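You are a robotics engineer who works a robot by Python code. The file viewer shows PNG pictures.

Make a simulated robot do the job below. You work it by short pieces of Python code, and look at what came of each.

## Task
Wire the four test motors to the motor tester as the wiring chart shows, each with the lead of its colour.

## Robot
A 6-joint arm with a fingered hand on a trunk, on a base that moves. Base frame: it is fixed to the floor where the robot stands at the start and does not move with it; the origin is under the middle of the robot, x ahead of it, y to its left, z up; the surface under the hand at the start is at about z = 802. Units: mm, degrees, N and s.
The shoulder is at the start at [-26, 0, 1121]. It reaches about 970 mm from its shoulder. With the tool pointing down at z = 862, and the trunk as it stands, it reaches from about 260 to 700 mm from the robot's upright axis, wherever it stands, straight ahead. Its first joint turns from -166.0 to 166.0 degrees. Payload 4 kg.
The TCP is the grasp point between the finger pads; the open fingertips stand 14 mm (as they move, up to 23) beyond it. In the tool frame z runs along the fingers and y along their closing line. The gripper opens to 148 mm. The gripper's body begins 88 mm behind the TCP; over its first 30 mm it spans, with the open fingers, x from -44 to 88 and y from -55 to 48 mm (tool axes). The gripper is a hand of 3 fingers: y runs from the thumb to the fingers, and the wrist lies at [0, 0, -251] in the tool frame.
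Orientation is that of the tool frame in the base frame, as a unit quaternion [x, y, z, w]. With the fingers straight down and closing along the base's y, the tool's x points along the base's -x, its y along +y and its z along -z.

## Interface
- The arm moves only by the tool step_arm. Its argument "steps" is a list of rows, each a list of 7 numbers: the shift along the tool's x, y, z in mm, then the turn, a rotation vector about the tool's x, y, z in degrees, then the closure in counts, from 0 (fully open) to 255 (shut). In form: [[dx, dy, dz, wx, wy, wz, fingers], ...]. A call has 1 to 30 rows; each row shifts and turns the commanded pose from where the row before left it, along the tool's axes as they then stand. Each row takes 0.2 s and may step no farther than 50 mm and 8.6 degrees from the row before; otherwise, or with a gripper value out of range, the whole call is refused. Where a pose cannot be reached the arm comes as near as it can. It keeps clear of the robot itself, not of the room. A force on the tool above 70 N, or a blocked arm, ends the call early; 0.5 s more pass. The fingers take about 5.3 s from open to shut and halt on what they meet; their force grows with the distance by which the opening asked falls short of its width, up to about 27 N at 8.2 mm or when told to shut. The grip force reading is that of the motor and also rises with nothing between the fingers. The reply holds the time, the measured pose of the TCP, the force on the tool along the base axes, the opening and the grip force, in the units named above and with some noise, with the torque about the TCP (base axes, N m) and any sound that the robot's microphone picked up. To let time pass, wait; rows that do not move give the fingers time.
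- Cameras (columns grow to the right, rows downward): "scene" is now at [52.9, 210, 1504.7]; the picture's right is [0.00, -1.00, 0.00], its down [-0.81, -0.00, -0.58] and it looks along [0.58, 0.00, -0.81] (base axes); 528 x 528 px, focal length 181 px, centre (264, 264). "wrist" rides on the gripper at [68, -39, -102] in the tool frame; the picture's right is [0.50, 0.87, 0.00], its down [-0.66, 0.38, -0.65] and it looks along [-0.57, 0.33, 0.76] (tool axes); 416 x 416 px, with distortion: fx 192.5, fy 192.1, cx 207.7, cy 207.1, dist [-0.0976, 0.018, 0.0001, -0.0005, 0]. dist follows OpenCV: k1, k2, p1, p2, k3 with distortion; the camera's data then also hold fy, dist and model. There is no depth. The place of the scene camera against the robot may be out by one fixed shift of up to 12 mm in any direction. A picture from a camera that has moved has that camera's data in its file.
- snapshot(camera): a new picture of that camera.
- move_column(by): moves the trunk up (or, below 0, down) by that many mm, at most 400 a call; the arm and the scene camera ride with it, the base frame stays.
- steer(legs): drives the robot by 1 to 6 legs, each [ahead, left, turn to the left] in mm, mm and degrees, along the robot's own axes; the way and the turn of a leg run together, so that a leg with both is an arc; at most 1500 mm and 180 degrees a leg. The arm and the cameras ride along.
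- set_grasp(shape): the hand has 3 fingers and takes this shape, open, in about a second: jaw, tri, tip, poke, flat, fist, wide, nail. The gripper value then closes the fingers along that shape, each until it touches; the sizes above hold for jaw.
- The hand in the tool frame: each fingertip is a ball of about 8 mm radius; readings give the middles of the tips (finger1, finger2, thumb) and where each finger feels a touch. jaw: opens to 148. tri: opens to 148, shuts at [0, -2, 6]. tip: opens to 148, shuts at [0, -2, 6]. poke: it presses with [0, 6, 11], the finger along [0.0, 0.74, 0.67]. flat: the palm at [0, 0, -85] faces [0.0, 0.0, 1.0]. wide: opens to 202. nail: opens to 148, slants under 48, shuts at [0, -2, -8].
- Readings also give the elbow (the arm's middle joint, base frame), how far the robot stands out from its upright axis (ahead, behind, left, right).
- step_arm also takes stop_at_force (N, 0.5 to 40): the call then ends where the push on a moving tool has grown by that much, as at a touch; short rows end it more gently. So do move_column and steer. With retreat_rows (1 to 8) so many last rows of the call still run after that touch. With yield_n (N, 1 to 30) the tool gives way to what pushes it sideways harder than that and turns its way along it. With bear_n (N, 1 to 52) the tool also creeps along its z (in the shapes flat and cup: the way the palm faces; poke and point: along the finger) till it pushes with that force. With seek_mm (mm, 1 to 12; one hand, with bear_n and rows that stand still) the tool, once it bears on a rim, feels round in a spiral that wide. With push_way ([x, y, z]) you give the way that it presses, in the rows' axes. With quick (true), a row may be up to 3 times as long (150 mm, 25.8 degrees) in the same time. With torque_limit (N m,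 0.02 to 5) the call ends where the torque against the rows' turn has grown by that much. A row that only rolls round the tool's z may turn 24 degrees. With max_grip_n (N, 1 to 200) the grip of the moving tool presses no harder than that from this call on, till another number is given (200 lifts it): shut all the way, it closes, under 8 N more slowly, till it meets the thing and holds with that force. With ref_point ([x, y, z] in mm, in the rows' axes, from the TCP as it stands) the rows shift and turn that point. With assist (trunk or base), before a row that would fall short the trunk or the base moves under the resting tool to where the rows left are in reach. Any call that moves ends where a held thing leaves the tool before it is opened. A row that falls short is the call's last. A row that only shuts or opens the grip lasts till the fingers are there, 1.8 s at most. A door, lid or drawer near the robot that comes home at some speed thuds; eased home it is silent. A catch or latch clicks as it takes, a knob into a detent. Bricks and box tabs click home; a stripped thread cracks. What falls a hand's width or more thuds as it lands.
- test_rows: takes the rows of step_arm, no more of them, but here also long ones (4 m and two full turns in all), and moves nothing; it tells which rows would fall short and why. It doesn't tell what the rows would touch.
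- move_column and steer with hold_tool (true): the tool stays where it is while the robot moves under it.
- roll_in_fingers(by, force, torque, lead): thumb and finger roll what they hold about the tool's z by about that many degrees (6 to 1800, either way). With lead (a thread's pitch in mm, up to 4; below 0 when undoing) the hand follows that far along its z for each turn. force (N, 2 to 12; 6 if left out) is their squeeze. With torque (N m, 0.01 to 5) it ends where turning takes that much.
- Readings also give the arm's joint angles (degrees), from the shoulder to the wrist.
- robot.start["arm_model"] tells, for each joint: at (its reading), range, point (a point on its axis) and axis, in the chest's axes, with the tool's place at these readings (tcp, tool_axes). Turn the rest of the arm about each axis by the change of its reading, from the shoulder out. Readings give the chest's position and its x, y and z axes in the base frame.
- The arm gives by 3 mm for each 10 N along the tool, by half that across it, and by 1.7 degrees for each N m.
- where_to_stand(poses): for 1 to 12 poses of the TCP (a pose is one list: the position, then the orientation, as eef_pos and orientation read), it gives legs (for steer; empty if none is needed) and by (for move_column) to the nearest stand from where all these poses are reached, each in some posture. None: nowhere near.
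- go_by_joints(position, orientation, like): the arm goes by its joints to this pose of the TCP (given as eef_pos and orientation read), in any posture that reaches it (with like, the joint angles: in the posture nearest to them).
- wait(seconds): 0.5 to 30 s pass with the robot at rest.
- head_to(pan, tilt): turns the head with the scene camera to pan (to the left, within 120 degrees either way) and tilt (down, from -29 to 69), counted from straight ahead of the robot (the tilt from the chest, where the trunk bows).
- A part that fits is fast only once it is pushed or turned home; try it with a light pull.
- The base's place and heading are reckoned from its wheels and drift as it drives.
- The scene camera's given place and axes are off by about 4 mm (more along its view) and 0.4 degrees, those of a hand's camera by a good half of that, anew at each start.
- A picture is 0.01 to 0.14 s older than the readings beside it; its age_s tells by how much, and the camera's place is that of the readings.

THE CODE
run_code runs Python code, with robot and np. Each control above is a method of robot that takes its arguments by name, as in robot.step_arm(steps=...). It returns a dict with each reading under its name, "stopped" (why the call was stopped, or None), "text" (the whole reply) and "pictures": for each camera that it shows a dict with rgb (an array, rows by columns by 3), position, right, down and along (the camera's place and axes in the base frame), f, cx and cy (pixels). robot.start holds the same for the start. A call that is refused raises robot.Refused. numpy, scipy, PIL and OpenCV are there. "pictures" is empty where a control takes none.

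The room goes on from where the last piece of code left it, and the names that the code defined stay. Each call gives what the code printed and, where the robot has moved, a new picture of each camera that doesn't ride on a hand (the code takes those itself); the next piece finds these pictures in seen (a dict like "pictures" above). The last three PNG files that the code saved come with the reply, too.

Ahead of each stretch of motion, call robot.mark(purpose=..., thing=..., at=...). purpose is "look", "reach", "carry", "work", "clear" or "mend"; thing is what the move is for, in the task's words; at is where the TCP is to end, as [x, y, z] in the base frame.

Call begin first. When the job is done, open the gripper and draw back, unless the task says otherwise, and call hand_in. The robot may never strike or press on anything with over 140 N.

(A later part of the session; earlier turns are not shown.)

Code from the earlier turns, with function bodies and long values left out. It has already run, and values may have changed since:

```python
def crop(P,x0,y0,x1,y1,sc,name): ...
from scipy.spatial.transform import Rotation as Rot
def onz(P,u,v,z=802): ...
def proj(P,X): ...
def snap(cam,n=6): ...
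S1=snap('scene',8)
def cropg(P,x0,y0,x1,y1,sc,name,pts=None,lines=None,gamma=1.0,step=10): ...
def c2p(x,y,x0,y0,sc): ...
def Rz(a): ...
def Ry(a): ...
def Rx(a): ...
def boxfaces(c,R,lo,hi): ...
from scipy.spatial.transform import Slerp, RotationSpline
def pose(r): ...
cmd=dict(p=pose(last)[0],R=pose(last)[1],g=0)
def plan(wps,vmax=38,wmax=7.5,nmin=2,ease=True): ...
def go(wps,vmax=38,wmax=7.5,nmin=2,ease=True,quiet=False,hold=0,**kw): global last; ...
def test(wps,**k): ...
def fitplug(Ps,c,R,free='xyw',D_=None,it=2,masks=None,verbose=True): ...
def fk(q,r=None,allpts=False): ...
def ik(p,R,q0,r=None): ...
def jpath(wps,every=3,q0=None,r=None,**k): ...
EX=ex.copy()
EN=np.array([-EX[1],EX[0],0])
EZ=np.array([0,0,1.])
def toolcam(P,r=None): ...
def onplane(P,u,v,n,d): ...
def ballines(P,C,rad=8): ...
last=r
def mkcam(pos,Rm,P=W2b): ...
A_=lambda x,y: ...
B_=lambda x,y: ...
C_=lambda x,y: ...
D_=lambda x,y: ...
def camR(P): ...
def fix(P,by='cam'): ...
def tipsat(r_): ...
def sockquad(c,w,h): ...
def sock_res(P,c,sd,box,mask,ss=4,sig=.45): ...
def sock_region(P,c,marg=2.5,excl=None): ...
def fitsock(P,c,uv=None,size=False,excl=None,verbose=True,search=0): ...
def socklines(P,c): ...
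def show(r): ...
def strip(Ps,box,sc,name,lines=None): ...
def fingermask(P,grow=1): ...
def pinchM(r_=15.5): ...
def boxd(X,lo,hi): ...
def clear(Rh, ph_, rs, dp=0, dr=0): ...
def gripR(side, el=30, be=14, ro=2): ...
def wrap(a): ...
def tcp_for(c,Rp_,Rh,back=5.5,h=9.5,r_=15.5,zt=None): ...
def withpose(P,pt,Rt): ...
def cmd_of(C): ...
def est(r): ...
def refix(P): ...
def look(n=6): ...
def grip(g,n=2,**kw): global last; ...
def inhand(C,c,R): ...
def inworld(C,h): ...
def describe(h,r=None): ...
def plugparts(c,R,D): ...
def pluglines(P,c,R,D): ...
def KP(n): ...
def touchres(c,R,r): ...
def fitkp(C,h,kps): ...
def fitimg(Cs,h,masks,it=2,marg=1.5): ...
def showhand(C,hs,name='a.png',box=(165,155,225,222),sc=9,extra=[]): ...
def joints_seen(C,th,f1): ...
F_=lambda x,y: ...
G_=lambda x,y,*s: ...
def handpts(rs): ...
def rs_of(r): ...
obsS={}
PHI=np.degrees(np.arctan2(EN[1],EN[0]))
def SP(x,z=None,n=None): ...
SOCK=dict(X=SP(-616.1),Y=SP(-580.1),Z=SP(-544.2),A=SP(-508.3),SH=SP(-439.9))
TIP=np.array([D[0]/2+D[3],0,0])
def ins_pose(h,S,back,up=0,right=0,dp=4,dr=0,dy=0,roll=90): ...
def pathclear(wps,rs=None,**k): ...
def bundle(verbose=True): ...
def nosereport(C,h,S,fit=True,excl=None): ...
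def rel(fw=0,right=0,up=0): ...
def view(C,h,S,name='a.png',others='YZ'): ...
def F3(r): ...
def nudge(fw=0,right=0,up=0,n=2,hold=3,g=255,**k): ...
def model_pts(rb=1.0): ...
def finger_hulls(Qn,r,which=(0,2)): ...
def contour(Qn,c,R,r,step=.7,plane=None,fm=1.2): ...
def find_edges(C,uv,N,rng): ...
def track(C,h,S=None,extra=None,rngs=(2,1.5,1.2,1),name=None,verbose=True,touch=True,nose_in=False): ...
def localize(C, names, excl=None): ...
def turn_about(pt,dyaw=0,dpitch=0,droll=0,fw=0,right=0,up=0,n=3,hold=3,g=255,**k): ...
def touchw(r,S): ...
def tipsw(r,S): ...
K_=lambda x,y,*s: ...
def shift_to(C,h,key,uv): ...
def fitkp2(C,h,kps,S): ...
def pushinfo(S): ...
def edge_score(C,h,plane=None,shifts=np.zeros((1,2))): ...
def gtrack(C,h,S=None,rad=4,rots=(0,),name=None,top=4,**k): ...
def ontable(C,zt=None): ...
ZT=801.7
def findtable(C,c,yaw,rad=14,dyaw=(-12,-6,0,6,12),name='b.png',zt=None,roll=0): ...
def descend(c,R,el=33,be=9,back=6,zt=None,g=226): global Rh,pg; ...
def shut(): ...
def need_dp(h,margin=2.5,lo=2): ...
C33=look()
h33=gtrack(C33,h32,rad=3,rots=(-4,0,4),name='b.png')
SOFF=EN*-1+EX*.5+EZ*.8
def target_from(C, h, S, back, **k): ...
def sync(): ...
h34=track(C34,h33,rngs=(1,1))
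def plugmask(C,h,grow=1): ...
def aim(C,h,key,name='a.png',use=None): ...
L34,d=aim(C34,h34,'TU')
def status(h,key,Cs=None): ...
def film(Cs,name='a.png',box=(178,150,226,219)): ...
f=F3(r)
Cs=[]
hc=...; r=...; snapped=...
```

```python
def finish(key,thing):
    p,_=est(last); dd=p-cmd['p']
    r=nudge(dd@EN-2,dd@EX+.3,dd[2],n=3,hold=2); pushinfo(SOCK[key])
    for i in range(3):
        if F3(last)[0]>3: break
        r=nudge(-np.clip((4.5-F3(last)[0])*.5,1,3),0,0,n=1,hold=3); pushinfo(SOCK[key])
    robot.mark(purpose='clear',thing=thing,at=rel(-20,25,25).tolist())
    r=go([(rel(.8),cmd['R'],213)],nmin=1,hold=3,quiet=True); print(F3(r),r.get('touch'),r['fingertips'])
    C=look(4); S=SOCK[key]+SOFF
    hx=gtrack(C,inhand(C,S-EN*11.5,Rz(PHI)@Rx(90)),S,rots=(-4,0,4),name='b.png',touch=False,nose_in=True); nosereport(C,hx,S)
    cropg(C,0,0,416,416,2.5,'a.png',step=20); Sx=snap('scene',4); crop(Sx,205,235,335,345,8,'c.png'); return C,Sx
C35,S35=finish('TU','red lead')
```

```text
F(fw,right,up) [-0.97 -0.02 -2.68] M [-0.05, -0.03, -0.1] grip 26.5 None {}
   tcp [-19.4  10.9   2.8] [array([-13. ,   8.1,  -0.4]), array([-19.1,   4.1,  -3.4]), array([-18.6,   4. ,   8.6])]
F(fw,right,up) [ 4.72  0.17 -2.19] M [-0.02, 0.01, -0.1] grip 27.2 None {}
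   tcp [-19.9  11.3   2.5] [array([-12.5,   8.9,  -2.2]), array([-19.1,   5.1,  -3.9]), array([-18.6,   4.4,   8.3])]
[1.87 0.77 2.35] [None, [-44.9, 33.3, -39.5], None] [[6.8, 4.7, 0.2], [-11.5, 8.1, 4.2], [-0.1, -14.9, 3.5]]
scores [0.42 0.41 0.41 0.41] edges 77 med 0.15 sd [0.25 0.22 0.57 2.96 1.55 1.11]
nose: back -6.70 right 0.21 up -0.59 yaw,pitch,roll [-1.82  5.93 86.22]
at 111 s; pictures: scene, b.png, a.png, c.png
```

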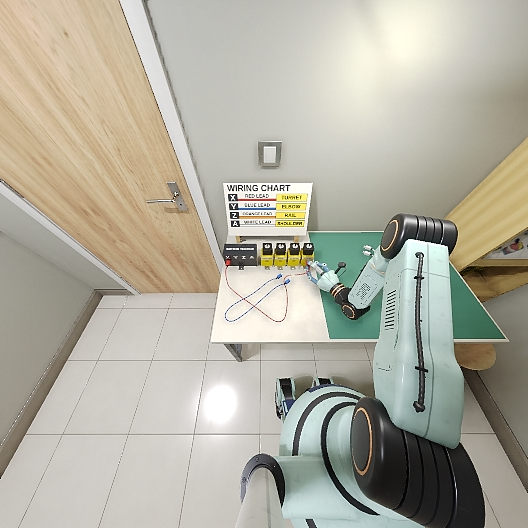

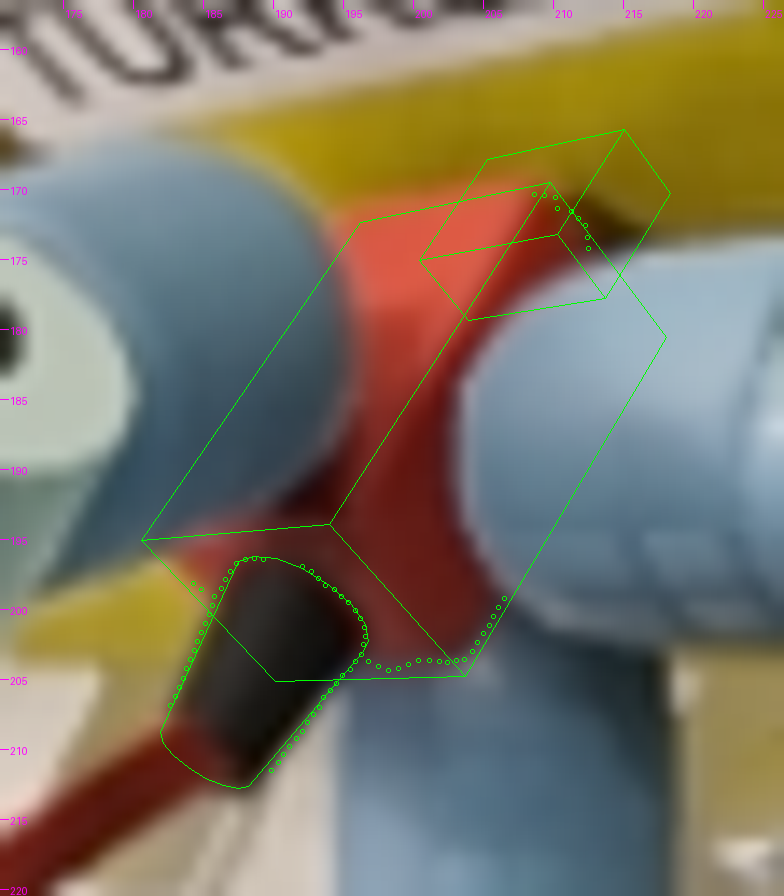

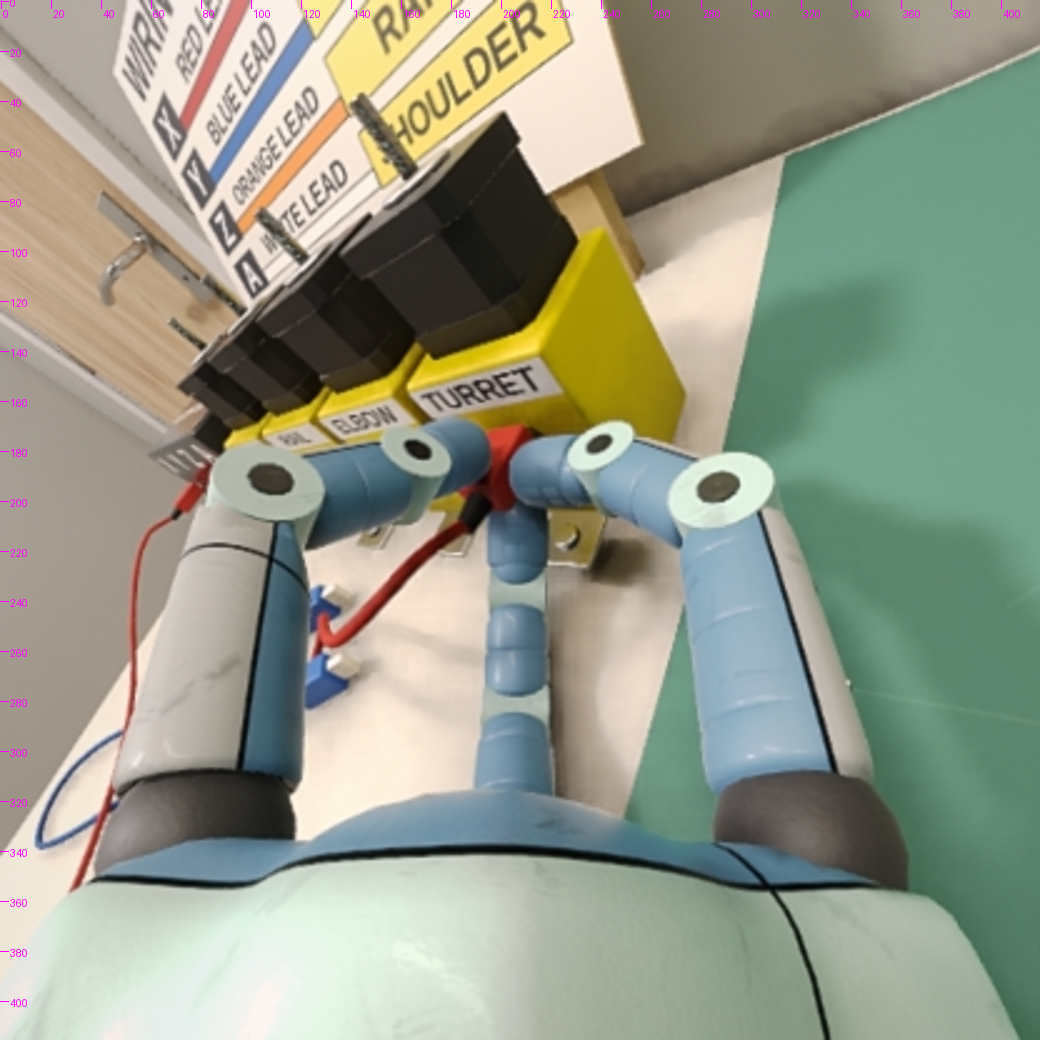

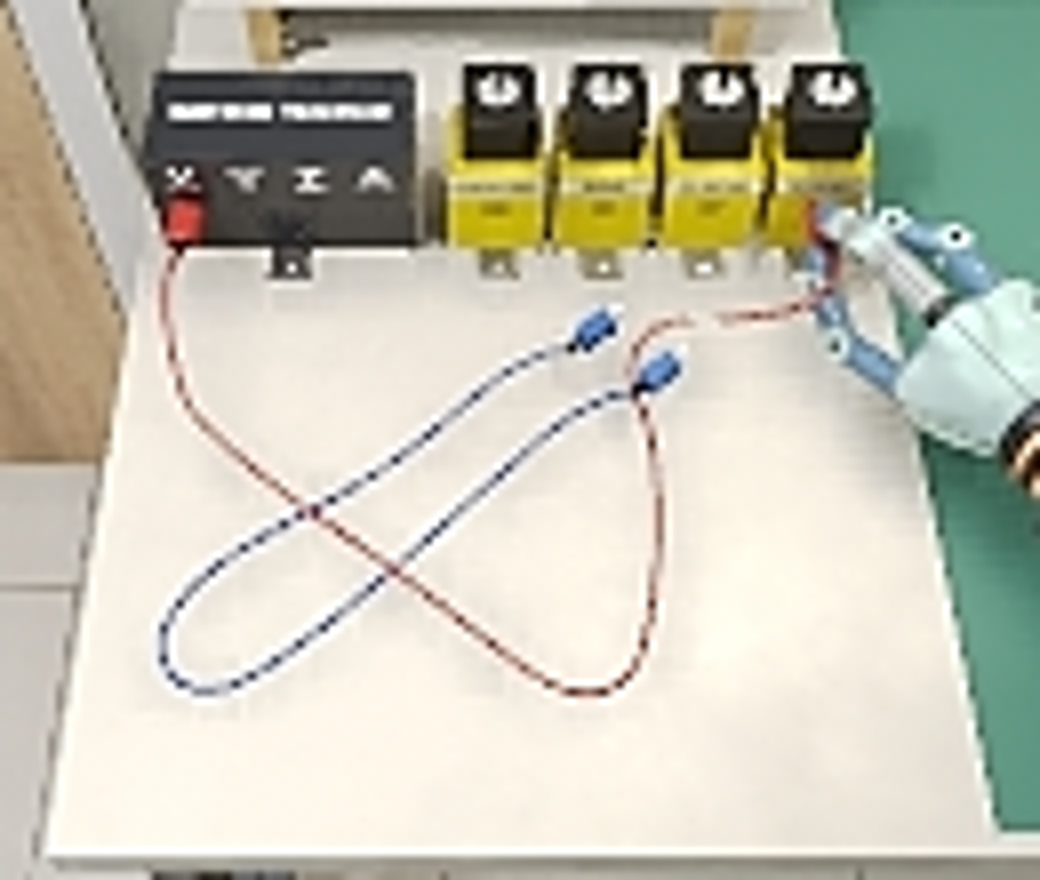

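```python
def r61(el,back,dp=4.5,be=3,dr=0,ax=-7.5,rs=(6,13,12.5)):
    Rh_=gripR(1,el,be,0); p_=np.array([ax,0,2])-Rh_@pinchM(13); H,rad,nm=handpts(rs)
    X=((H@Rh_.T+p_)@Rx(90+dr).T-TIP)@Ry(dp).T-[back,0,0]
    Y=X-[-11.5,-61.1,0]; d=np.minimum(boxd(Y,[-11.5,-7.2,-5.5],[11.5,7.2,5.5]),boxd(Y,[-20,0,0],[0,0,0])-3)-rad
    return round(d.min(),1)
for el in (32,28,24,20,16,12,8): print(el,[r61(el,b_) for b_ in (4,0,-2,-8)],[r61(el,b_,dr=-4,dp=6) for b_ in (4,0,-2,-8)],r61(el,-8,ax=-4.5))
tipw=cmd['p']+cmd['R']@pinchM(15)
dR=Rz(PHI+25)@Ry(9)@Rz(-PHI-25)
p1=tipw+dR@(cmd['p']-tipw); R1=dR@cmd['R']
r=go([(p1,R1,213)],wmax=3,ease=False); print(tipsw(r,SOCK['TU']))
def scene_pts(S,pts,z=806): return [onz(S,*c2p(x,y,205,235,8),z).round(0) for x,y in pts]
print(scene_pts(S35,[(597,329),(660,370)],809),scene_pts(S1,[((711/5.5+150-205)*8,(692/5.5+150-235)*8),((744/5.5+150-205)*8,(726/5.5+150-235)*8)],809))
cropg(C33,110,205,180,275,14,'a.png',step=5)
```

```text
32 [np.float64(1.2), np.float64(-2.0), np.float64(-3.4), np.float64(-6.9)] [np.float64(3.1), np.float64(0.6), np.float64(-0.4), np.float64(-2.9)] -7.5
28 [np.float64(4.7), np.float64(1.5), np.float64(-0.0), np.float64(-3.8)] [np.float64(6.1), np.float64(3.6), np.float64(2.3), np.float64(-0.2)] -6.0
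24 [np.float64(7.9), np.float64(5.0), np.float64(3.6), np.float64(-0.7)] [np.float64(9.1), np.float64(6.6), np.float64(5.5), np.float64(2.0)] -2.6
20 [np.float64(11.2), np.float64(8.2), np.float64(6.8), np.float64(2.7)] [np.float64(12.1), np.float64(9.5), np.float64(8.3), np.float64(4.9)] 0.7
16 [np.float64(14.0), np.float64(11.5), np.float64(10.0), np.float64(6.3)] [np.float64(14.8), np.float64(12.5), np.float64(11.3), np.float64(8.0)] 4.2
12 [np.float64(16.8), np.float64(14.2), np.float64(13.0), np.float64(9.4)] [np.float64(17.5), np.float64(15.2), np.float64(14.1), np.float64(10.9)] 7.7
8 [np.float64(19.2), np.float64(17.0), np.float64(15.9), np.float64(12.7)] [np.float64(19.9), np.float64(17.8), np.float64(16.8), np.float64(13.9)] 10.9
{'stopped': None, 'time_s': 112.1, 'eef_pos': [651.8, 329.1, 847.9], 'force': [-1.7, -0.1, -0.2], 'moment': [-0.01, -0.02, 0.0], 'finger_gap': 23.8, 'finger_force': 0.1, 'fingertips': [[14.8, 9.0, 5.3], [-15.9, 10.2, 5.0], [-0.8, -20.7, 6.7]]}
{'touch': [[22.4, 8.2, 9.9], None, None]}
err [-0.19  2.2   2.09] [-0.25  0.08 -0.21]
[array([-8.5, 22.1,  2.5]), array([-26. ,   0.8, -11.1]), array([-16.5,  -4.3,  21.6])]
[array([597., 466., 809.]), array([575., 429., 809.])] [array([599., 467., 809.]), array([570., 439., 809.])]
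at 112 s; pictures: scene, a.png
```

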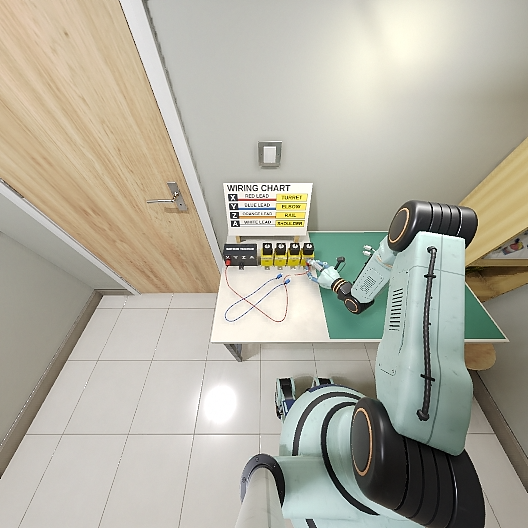

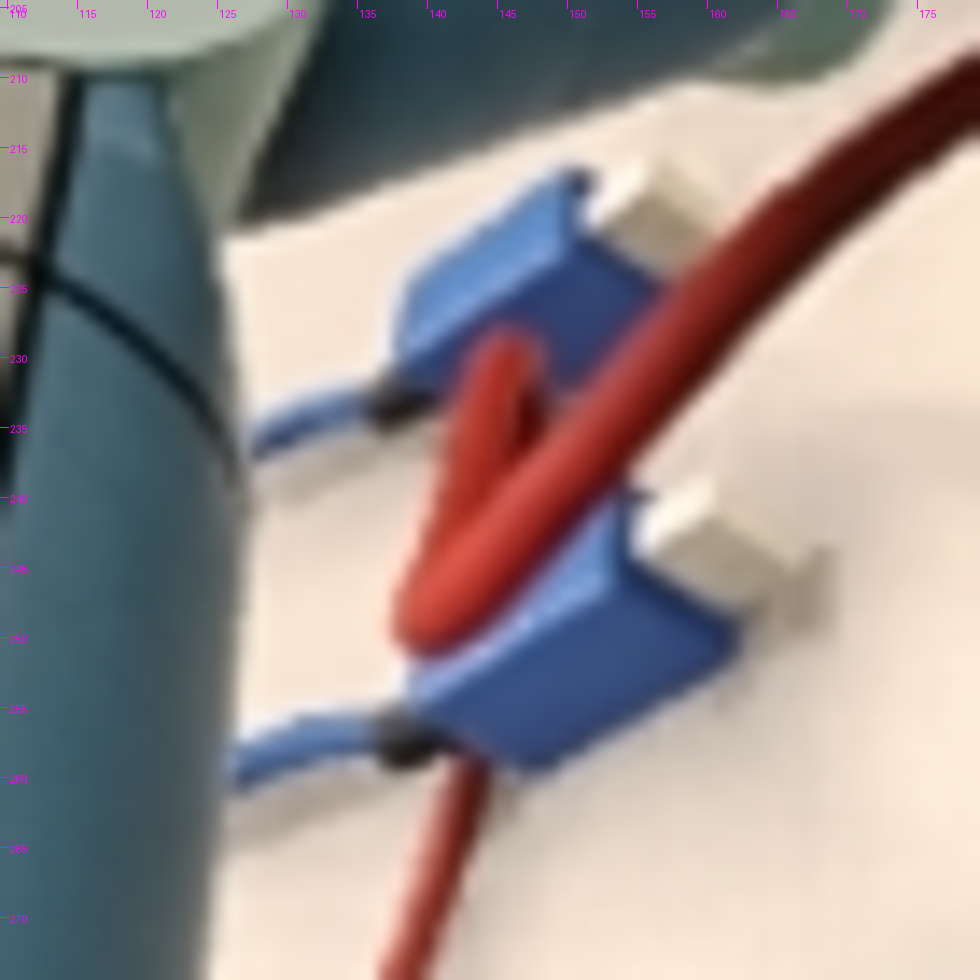

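```python
sync()
cb2=np.array([594,460,ZT+7.2]); Rb2=Rz(-44)
Rh=Rb2@gripR(1,32,8,-1); pg=tcp_for(cb2,Rb2,Rh,back=6,h=6.3,r_=15)
sl=Slerp([0,1],Rot.from_matrix([cmd['R'],Rh]))
wps=[(rel(-14,20,1),sl(.01).as_matrix(),213),(rel(-32,38,25),sl(.12).as_matrix(),213),(rel(-50,10,70),sl(.35).as_matrix(),213),(pg+[-8,-10,75],sl(.85).as_matrix(),215),(pg+[0,0,21],Rh,215)]
pathclear(wps,vmax=22); jpath(wps,4,vmax=22)
robot.mark(purpose='reach',thing='blue lead',at=pg.tolist())
r=go(wps,vmax=22,hold=1); sync()
C36=look(); S36=snap('scene',4)
c36,R36=findtable(C36,cb2,-44)
cropg(C36,0,0,416,416,2.5,'a.png',step=20); crop(S36,205,235,335,345,8,'c.png')
```

```text
table [11. 11. 13. 28. 46. 66. 83. 87. 87. 86. 83. 80. 76. 71. 64. 46. 27. 16.]
boxes [-1.  4. 17. 33. 46. 52. 56. 58. 60. 61. 61. 60. 60. 56. 52. 48. 41. 35.]
0 [652. 329. 848.] [ 19.  55. 122. -50. -79. 154.] 0.0
4 [622. 288. 879.] [ 22.  43. 133. -44. -69. 146.] 0.0
8 [597. 337. 917.] [ -4.  25. 142.   6. -45. 118.] 0.0
12 [582. 435. 903.] [-32.  32. 125.  80. -48.  64.] 0.0
16 [586. 465. 849.] [-38.  51. 101. 105. -65.  40.] 0.0
17 [588. 466. 839.] [-38.  53.  99. 106. -67.  38.] 0.0
{'stopped': None, 'time_s': 115.9, 'eef_pos': [588.6, 465.5, 837.5], 'force': [0.2, 0.2, -0.2], 'moment': [-0.06, -0.02, 0.0], 'finger_gap': 24.6, 'finger_force': 0.0, 'fingertips': [[16.5, 10.2, 6.3], [-17.1, 10.0, 5.5], [-0.8, -20.7, 6.7]]}
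err [ 0.26 -0.11 -1.57] [0.1  0.19 0.25]
scores [0.7  0.7  0.7  0.37 0.29] plug [595.8  461.26 808.95] yaw -44.6
at 116 s; pictures: scene, b.png, a.png, c.png
```

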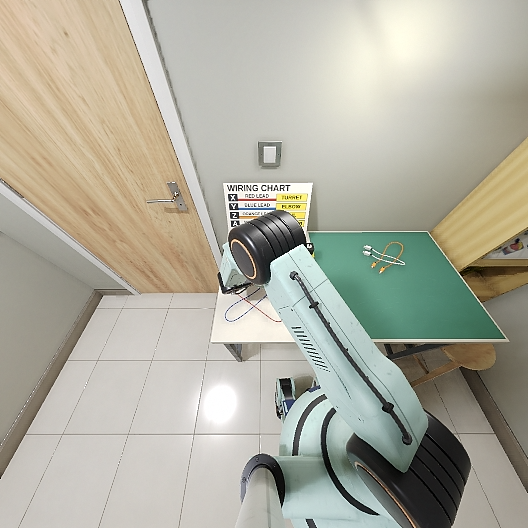

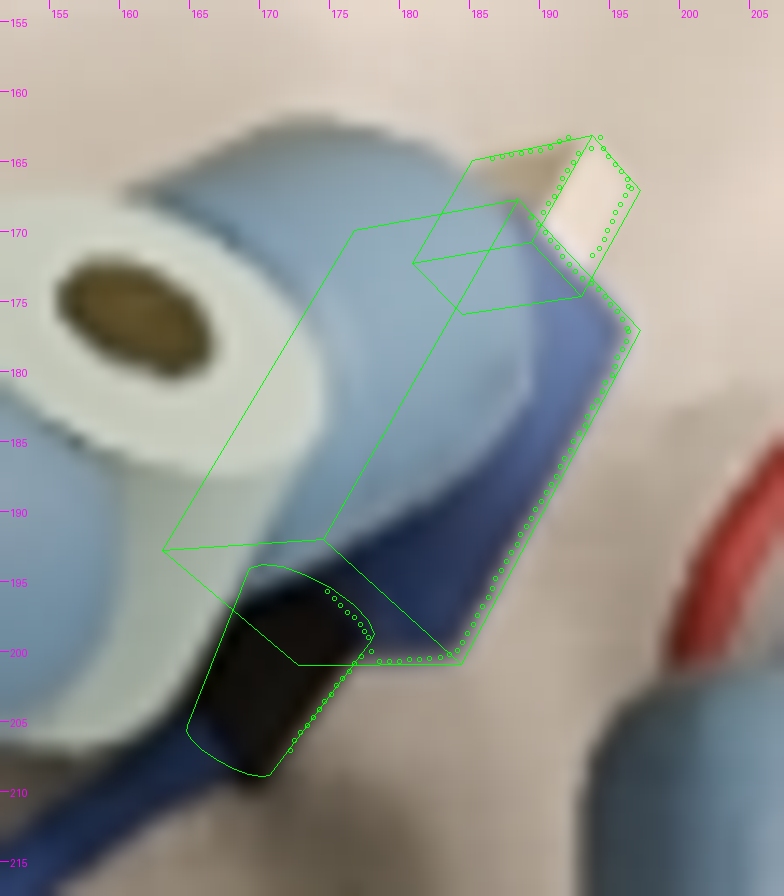

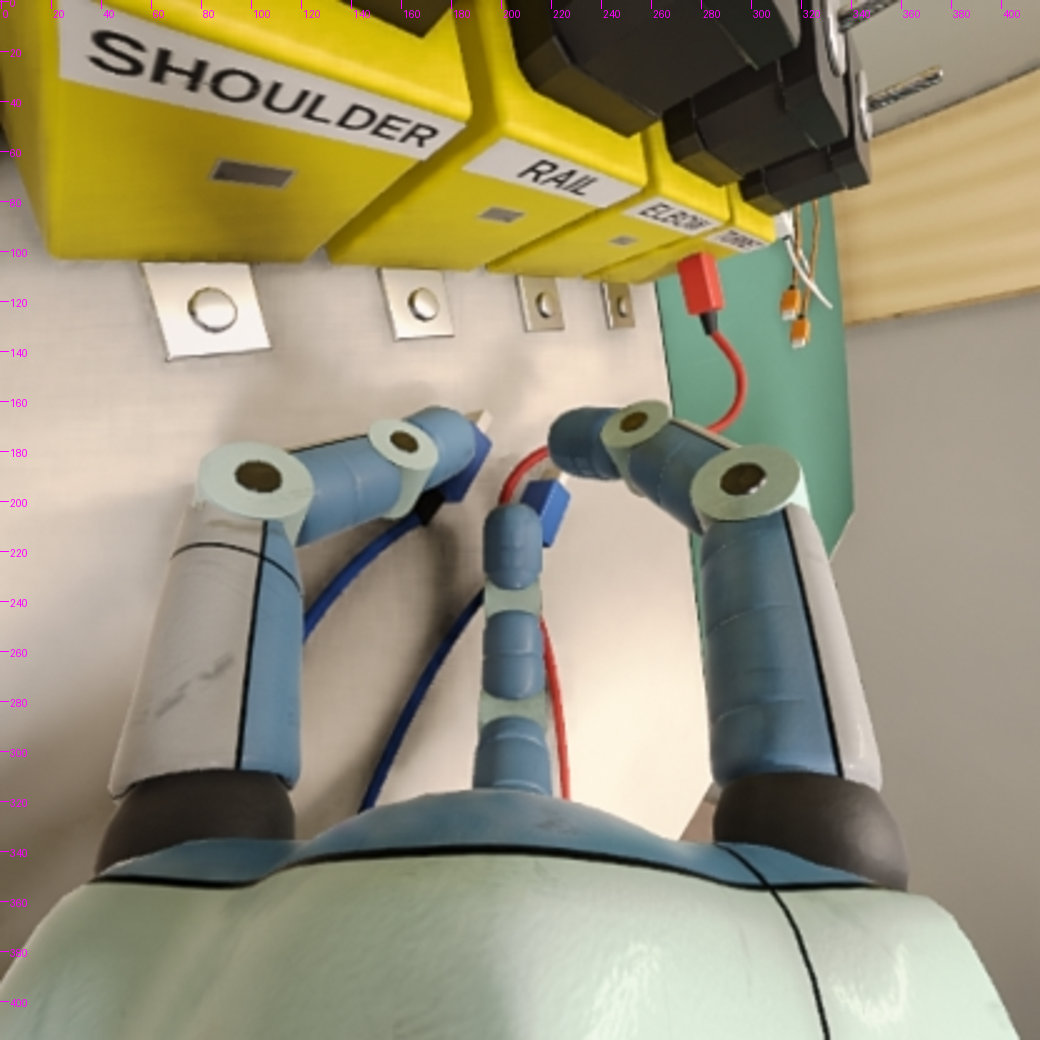

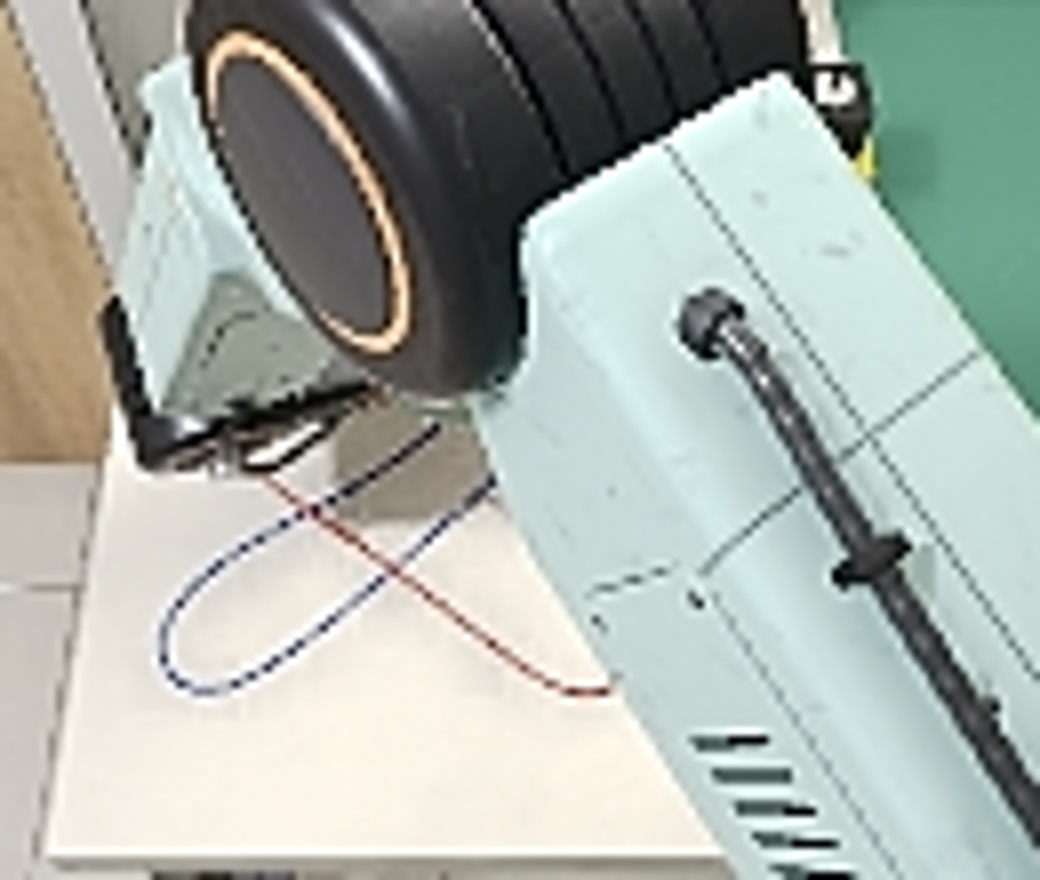

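```python
for C,names in ((C36,['SH','RA','EL']),(C33,['TU','RA'])):
    for n in names:
        c_=fitsock(C,SOCK[n],search=3,excl=plugmask(C33,h33) if C is C33 else None); obsS.setdefault(n,[]).append((C,*proj(C,c_)[0]))
(ct,cR,S_,dp_),px=bundle()
cropg(C36,255,85,305,140,16,'a.png',step=5,lines=[proj(C36,np.array([SOCK['TU']+EX*a*7.2+EZ*b_*5.5 for a,b_ in((-1,-1),(1,-1),(1,1),(-1,1),(-1,-1))]))])
pathclear([(tcp_for(c36,R36,R36@gripR(1,32,8,-1),back=5.5,h=6.3,r_=15),R36@gripR(1,32,8,-1),226)])
C37,h37=descend(c36,R36,el=32,be=8,back=5.5)
```

```text
sock [649.55 522.25 841.75] n,x 708.42 -439.10  rms 4.3
sock [657.01 461.57 841.75] n,x 708.42 -377.96  rms 3.5
sock [664.49 400.72 841.39] n,x 708.42 -316.65  rms 3.0
sock [671.86 340.8  842.52] n,x 708.42 -256.28  rms 2.9
sock [657.2  460.01 842.92] n,x 708.42 -376.39  rms 5.3
[  67.6   -37.51 -101.84   -0.3    -0.     -0.09    8.38  708.79  842.35   -0.11   -0.08 -615.23 -579.51 -543.64 -439.5  -507.67 -378.41 -317.73
 -256.8 ] 
sd [0.24 0.29 0.28 0.09 0.06 0.07 0.25 0.33 0.27 0.16 0.12 0.34 0.22 0.18 0.23 0.2  0.4  0.76 0.44] 
rms 0.5868304626603601 
 [[ 0.23 -0.21  0.04]
 [ 0.41  0.32  0.44]
 [ 0.43  0.2   0.39]
 [-0.57 -0.08 -0.25]
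 [ 0.08 -0.07  0.13]
 [ 0.03 -0.14  0.02]
 [ 0.2   0.02  0.19]
 [-0.34  0.07 -0.12]]
table [15.  5. -5.]
boxes [35. 34. 29.]
down True [ 0.24  0.46 -0.17] [None, [-9.6, 2.5, 5.0], [-4.1, -11.6, 10.0]] [-0.6, 0.9, 2.5]
scores [0.36 0.36 0.36 0.36 0.36] plug [596.28 461.6  808.95] yaw -46.9
tips in plug frame [array([ 2.68, -1.15, 15.97]), array([ -7.71, -13.84,   2.  ]), array([-4.79, 11.72, -0.3 ])]
touch in plug frame [None, array([-7.92, -7.11,  0.18]), array([-3.44,  7.56, -4.15])]
el 32.2 beta 5.0 pinch line [0.1  1.   0.02]
at 119 s; pictures: scene, a.png, b.png
```

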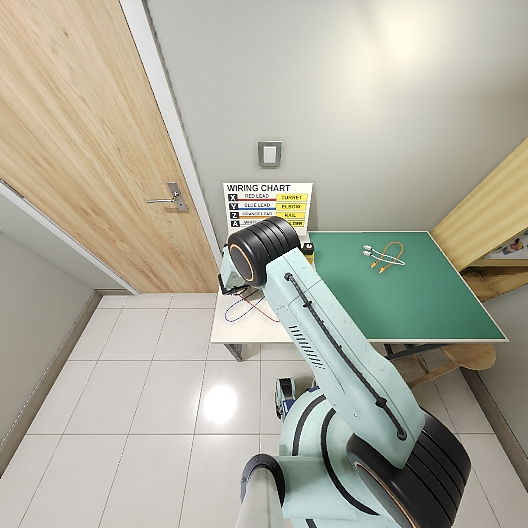

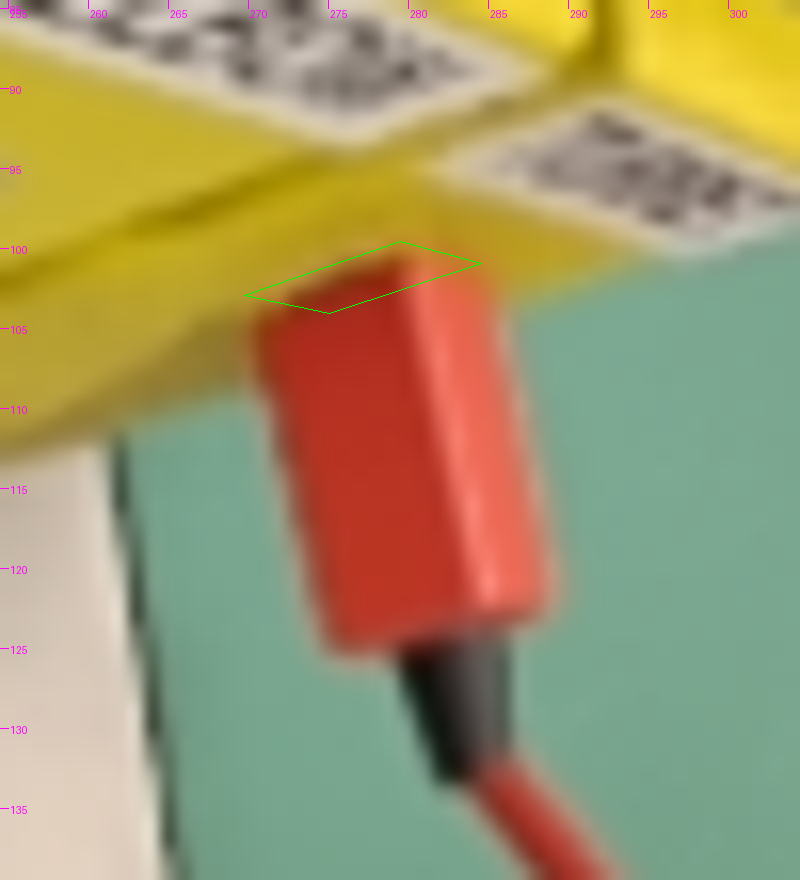

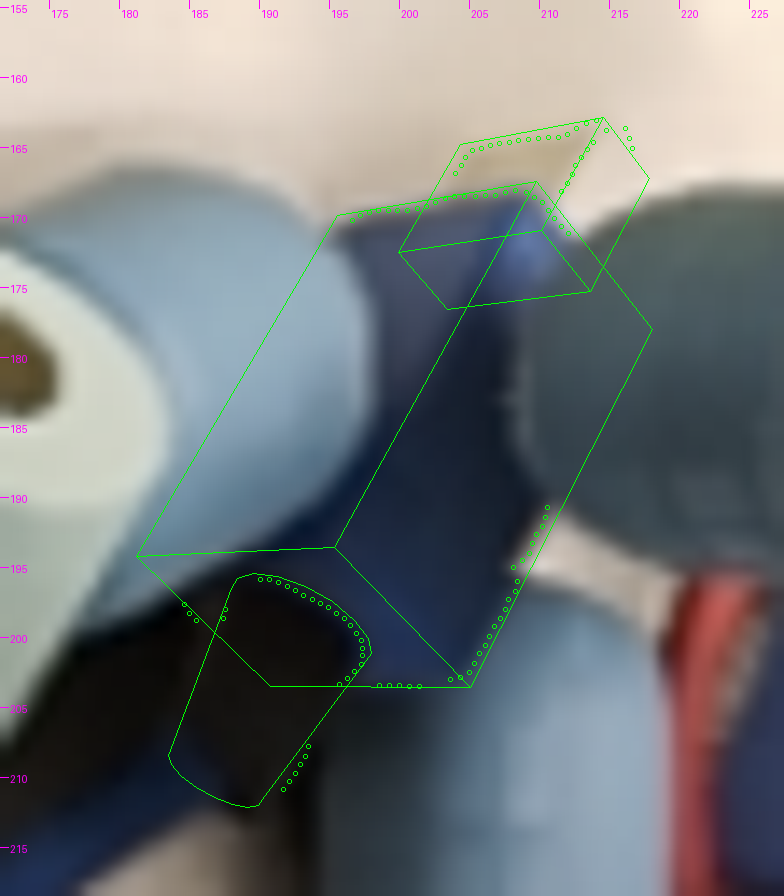

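```python
CAMT,CAMR=ct.copy(),cR.copy(); NF,ZS=px[7],px[8]; SOCK.update(S_); SOCK['EL']=(SOCK['RA']+SOCK['TU'])/2
shut()
def carry(h,key,thing,mid=None,lift=None,dpmin=2):
    dp=need_dp(h,lo=dpmin); pa,Ra=ins_pose(h,SOCK[key],20,14,dp=dp)
    robot.mark(purpose='carry',thing=thing,at=ins_pose(h,SOCK[key],3,dp=dp)[0].tolist())
    sl=Slerp([0,1],Rot.from_matrix([cmd['R'],Ra])); p0=cmd['p']
    go([(p0+[0,0,14],cmd['R'],255)],vmax=7,ease=False,quiet=True)
    mid=mid or [(p0*.75+pa*.25-EN*12+[0,0,50],.3),(p0*.25+pa*.75-EN*16+[0,0,38],.8)]
    wps=[(p,sl(s).as_matrix(),255) for p,s in mid]+[(pa,Ra,255)]
    pathclear(wps,wmax=6,vmax=25)
    r=go(wps,wmax=6,vmax=25,hold=1); sync()
    C=look(); Sx=snap('scene',4)
    h=gtrack(C,h,rad=4,rots=(-4,0,4),name='b.png'); describe(h); print('dp needed',need_dp(h))
    cropg(C,0,0,416,416,2.5,'a.png',step=20,lines=socklines(C,SOCK[key])); crop(Sx,205,235,335,345,8,'c.png')
    return C,h
C38,h38=carry(h37,'Y','blue lead to socket Y')
```

```text
{'stopped': None, 'time_s': 120.6, 'eef_pos': [590.9, 467.4, 817.8], 'force': [0.9, 1.4, 3.2], 'moment': [0.01, -0.04, 0.02], 'finger_gap': 12.0, 'finger_force': 9.8, 'fingertips': [[7.3, 4.9, 3.4], [-9.8, 8.1, 5.4], [0.1, -12.8, 5.4]]}
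{'mean force': [0.22, 1.13, 2.57], 'touch': [[2.0, 5.3, 11.1], [-7.3, 3.7, 4.6], [-2.2, -8.4, 5.0]]}
table [11. 16. 26. 37. 46. 52. 54. 55. 56. 56. 56. 55. 55. 53. 47. 35. 23. 17.]
boxes [32. 37. 47. 49. 51. 52. 53. 54. 55. 53. 54. 54. 53. 51. 48. 40. 33. 30.]
{'stopped': None, 'time_s': 125.2, 'eef_pos': [587.9, 646.7, 857.1], 'force': [-0.1, -0.2, -0.3], 'moment': [0.01, 0.01, 0.0], 'finger_gap': 10.8, 'finger_force': 7.7, 'fingertips': [[5.2, 2.6, 2.9], [-9.8, 8.1, 5.4], [0.4, -12.4, 6.6]]}
{'touch': [[0.4, 1.5, 7.7], [-8.1, 3.4, 4.4], [-2.1, -8.4, 6.1]]}
err [ 0.84 -0.32 -0.17] [-0.03 -0.2  -0.41]
scores [0.68 0.68 0.68 0.68] edges 117 med 0.21 sd [0.32 0.18 0.54 1.3  0.66 0.42]
tips in plug frame [array([-3.13, -0.42, 13.11]), array([ -6.72, -12.02,   2.43]), array([-4.5 , 10.78,  1.51])]
touch in plug frame [array([-1.24, -1.77,  6.64]), array([-7.62, -7.  ,  2.32]), array([-5.4 ,  6.13,  1.42])]
el 28.2 beta 3.4 pinch line [0.08 1.   0.04]
dp needed 3.0
at 125 s; pictures: scene, b.png, a.png, c.png
```

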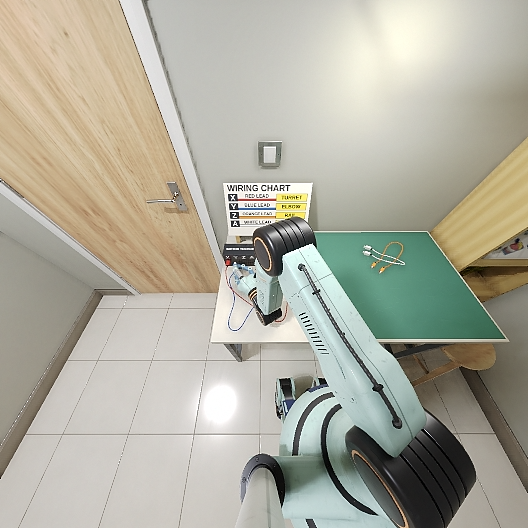

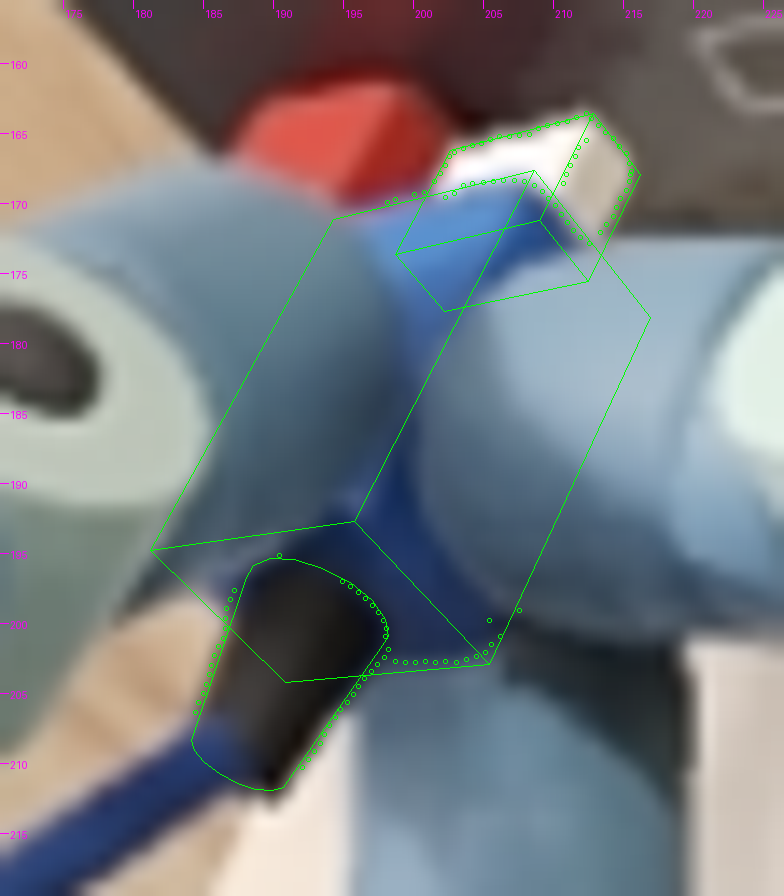

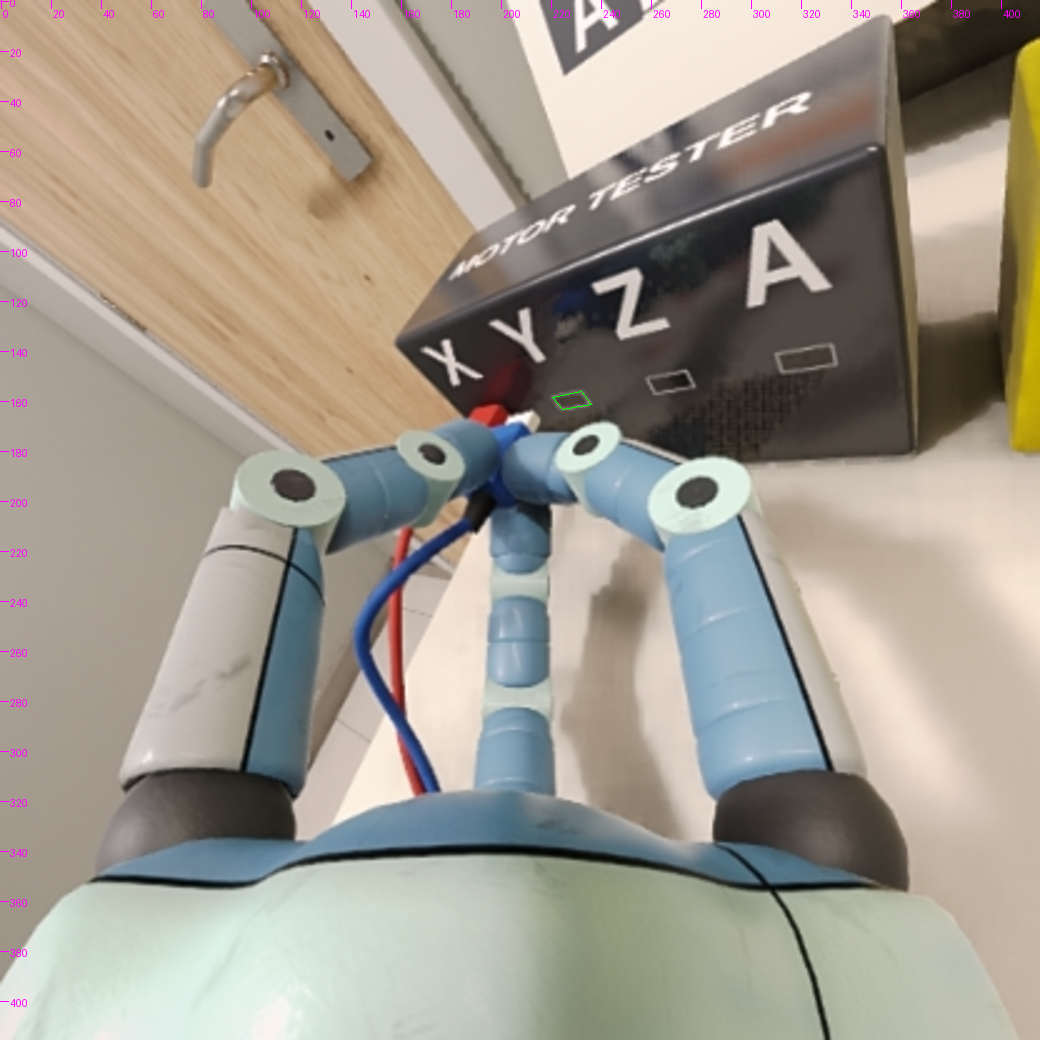

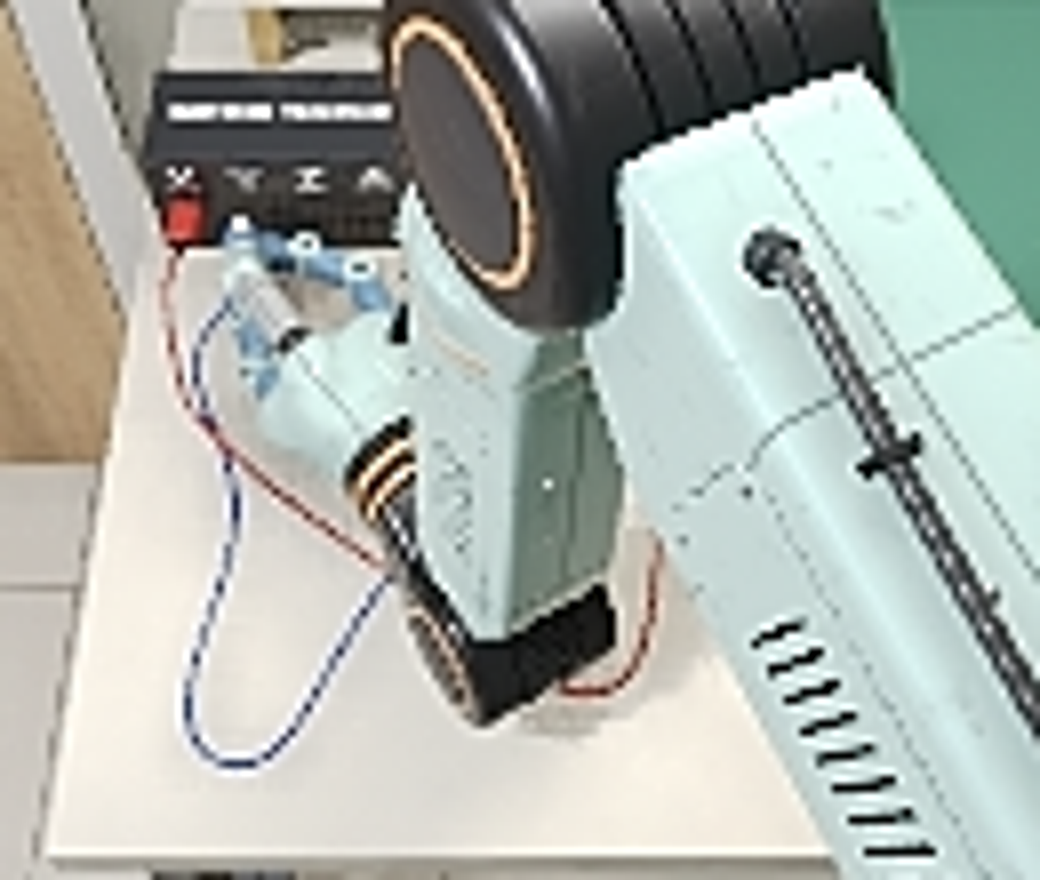

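```python
SOFF=EN*-1+EX*.8+EZ*.7
def approach(C,h,key,use,thing,dy=-2.5,dpx=1,dr=0):
    global Cs,hc
    L=localize(C,use,excl=plugmask(C,h)); nosereport(L,h,SOCK[key]+SOFF)
    p2,R2=target_from(L,h,SOCK[key],4.5,dp=min(need_dp(h)+dpx,8),dy=dy,dr=dr,up=0)
    go([(p2-EN*3+EZ*4,R2,255)],vmax=6,quiet=True)
    r=go([(p2,R2,255)],vmax=2,ease=False,stop_at_force=3,hold=1,quiet=True); print(r['stopped'],F3(r),r.get('touch'))
    if r['stopped']: sync()
    C=look(); h=gtrack(C,h,rad=1.5); L,d=aim(C,h,key,use=use); return L,h,d
def feed(h,d,key,thing):
    global Cs
    robot.mark(purpose='work',thing=thing,at=rel(-d@EN+9,-d@EX,-d[2]).tolist()); Cs=[]
    r=nudge(-d@EN+3,-d@EX,-d[2],n=6,hold=3); return status(h,key,Cs)
L39,h39,d=approach(C38,h38,'Y',['Y','Z'],'blue lead into socket Y')
if abs(d@EX)<1.6 and abs(d[2])<1.6 and not last['stopped']:
    hc=feed(h39,d,'Y','blue lead into socket Y'); film(Cs,'b.png')
```

```text
nose: back 18.41 right -2.29 up 12.18 yaw,pitch,roll [ 3.6   3.27 89.21]
None [ 0.92 -0.09 -0.3 ] [[-0.4, 1.5, 6.9], [-8.5, 2.6, 4.5], [-1.9, -8.1, 5.8]]
scores [0.69] edges 122 med 0.19 sd [0.32 0.18 0.54 1.25 0.62 0.4 ]
raw nose: back 4.62 right 0.02 up 0.30 yaw,pitch,roll [-2.36  3.99 89.82]
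nose: back 4.57 right 0.62 up -0.21 yaw,pitch,roll [-2.36  3.99 89.82]
F(fw,right,up) [-2.22 -0.06 -0.41] M [-0.01, 0.01, 0.05] grip 10.1 None {}
nose: back -1.17 right 0.49 up 1.06 yaw,pitch,roll [-2.78  2.91 92.08]
   touch [array([-0. , -2.8,  7.6]), array([-7. , -5.3,  3.5]), array([-5.5,  5.5,  2.9])]
at 129 s; pictures: scene, a.png, b.png
```

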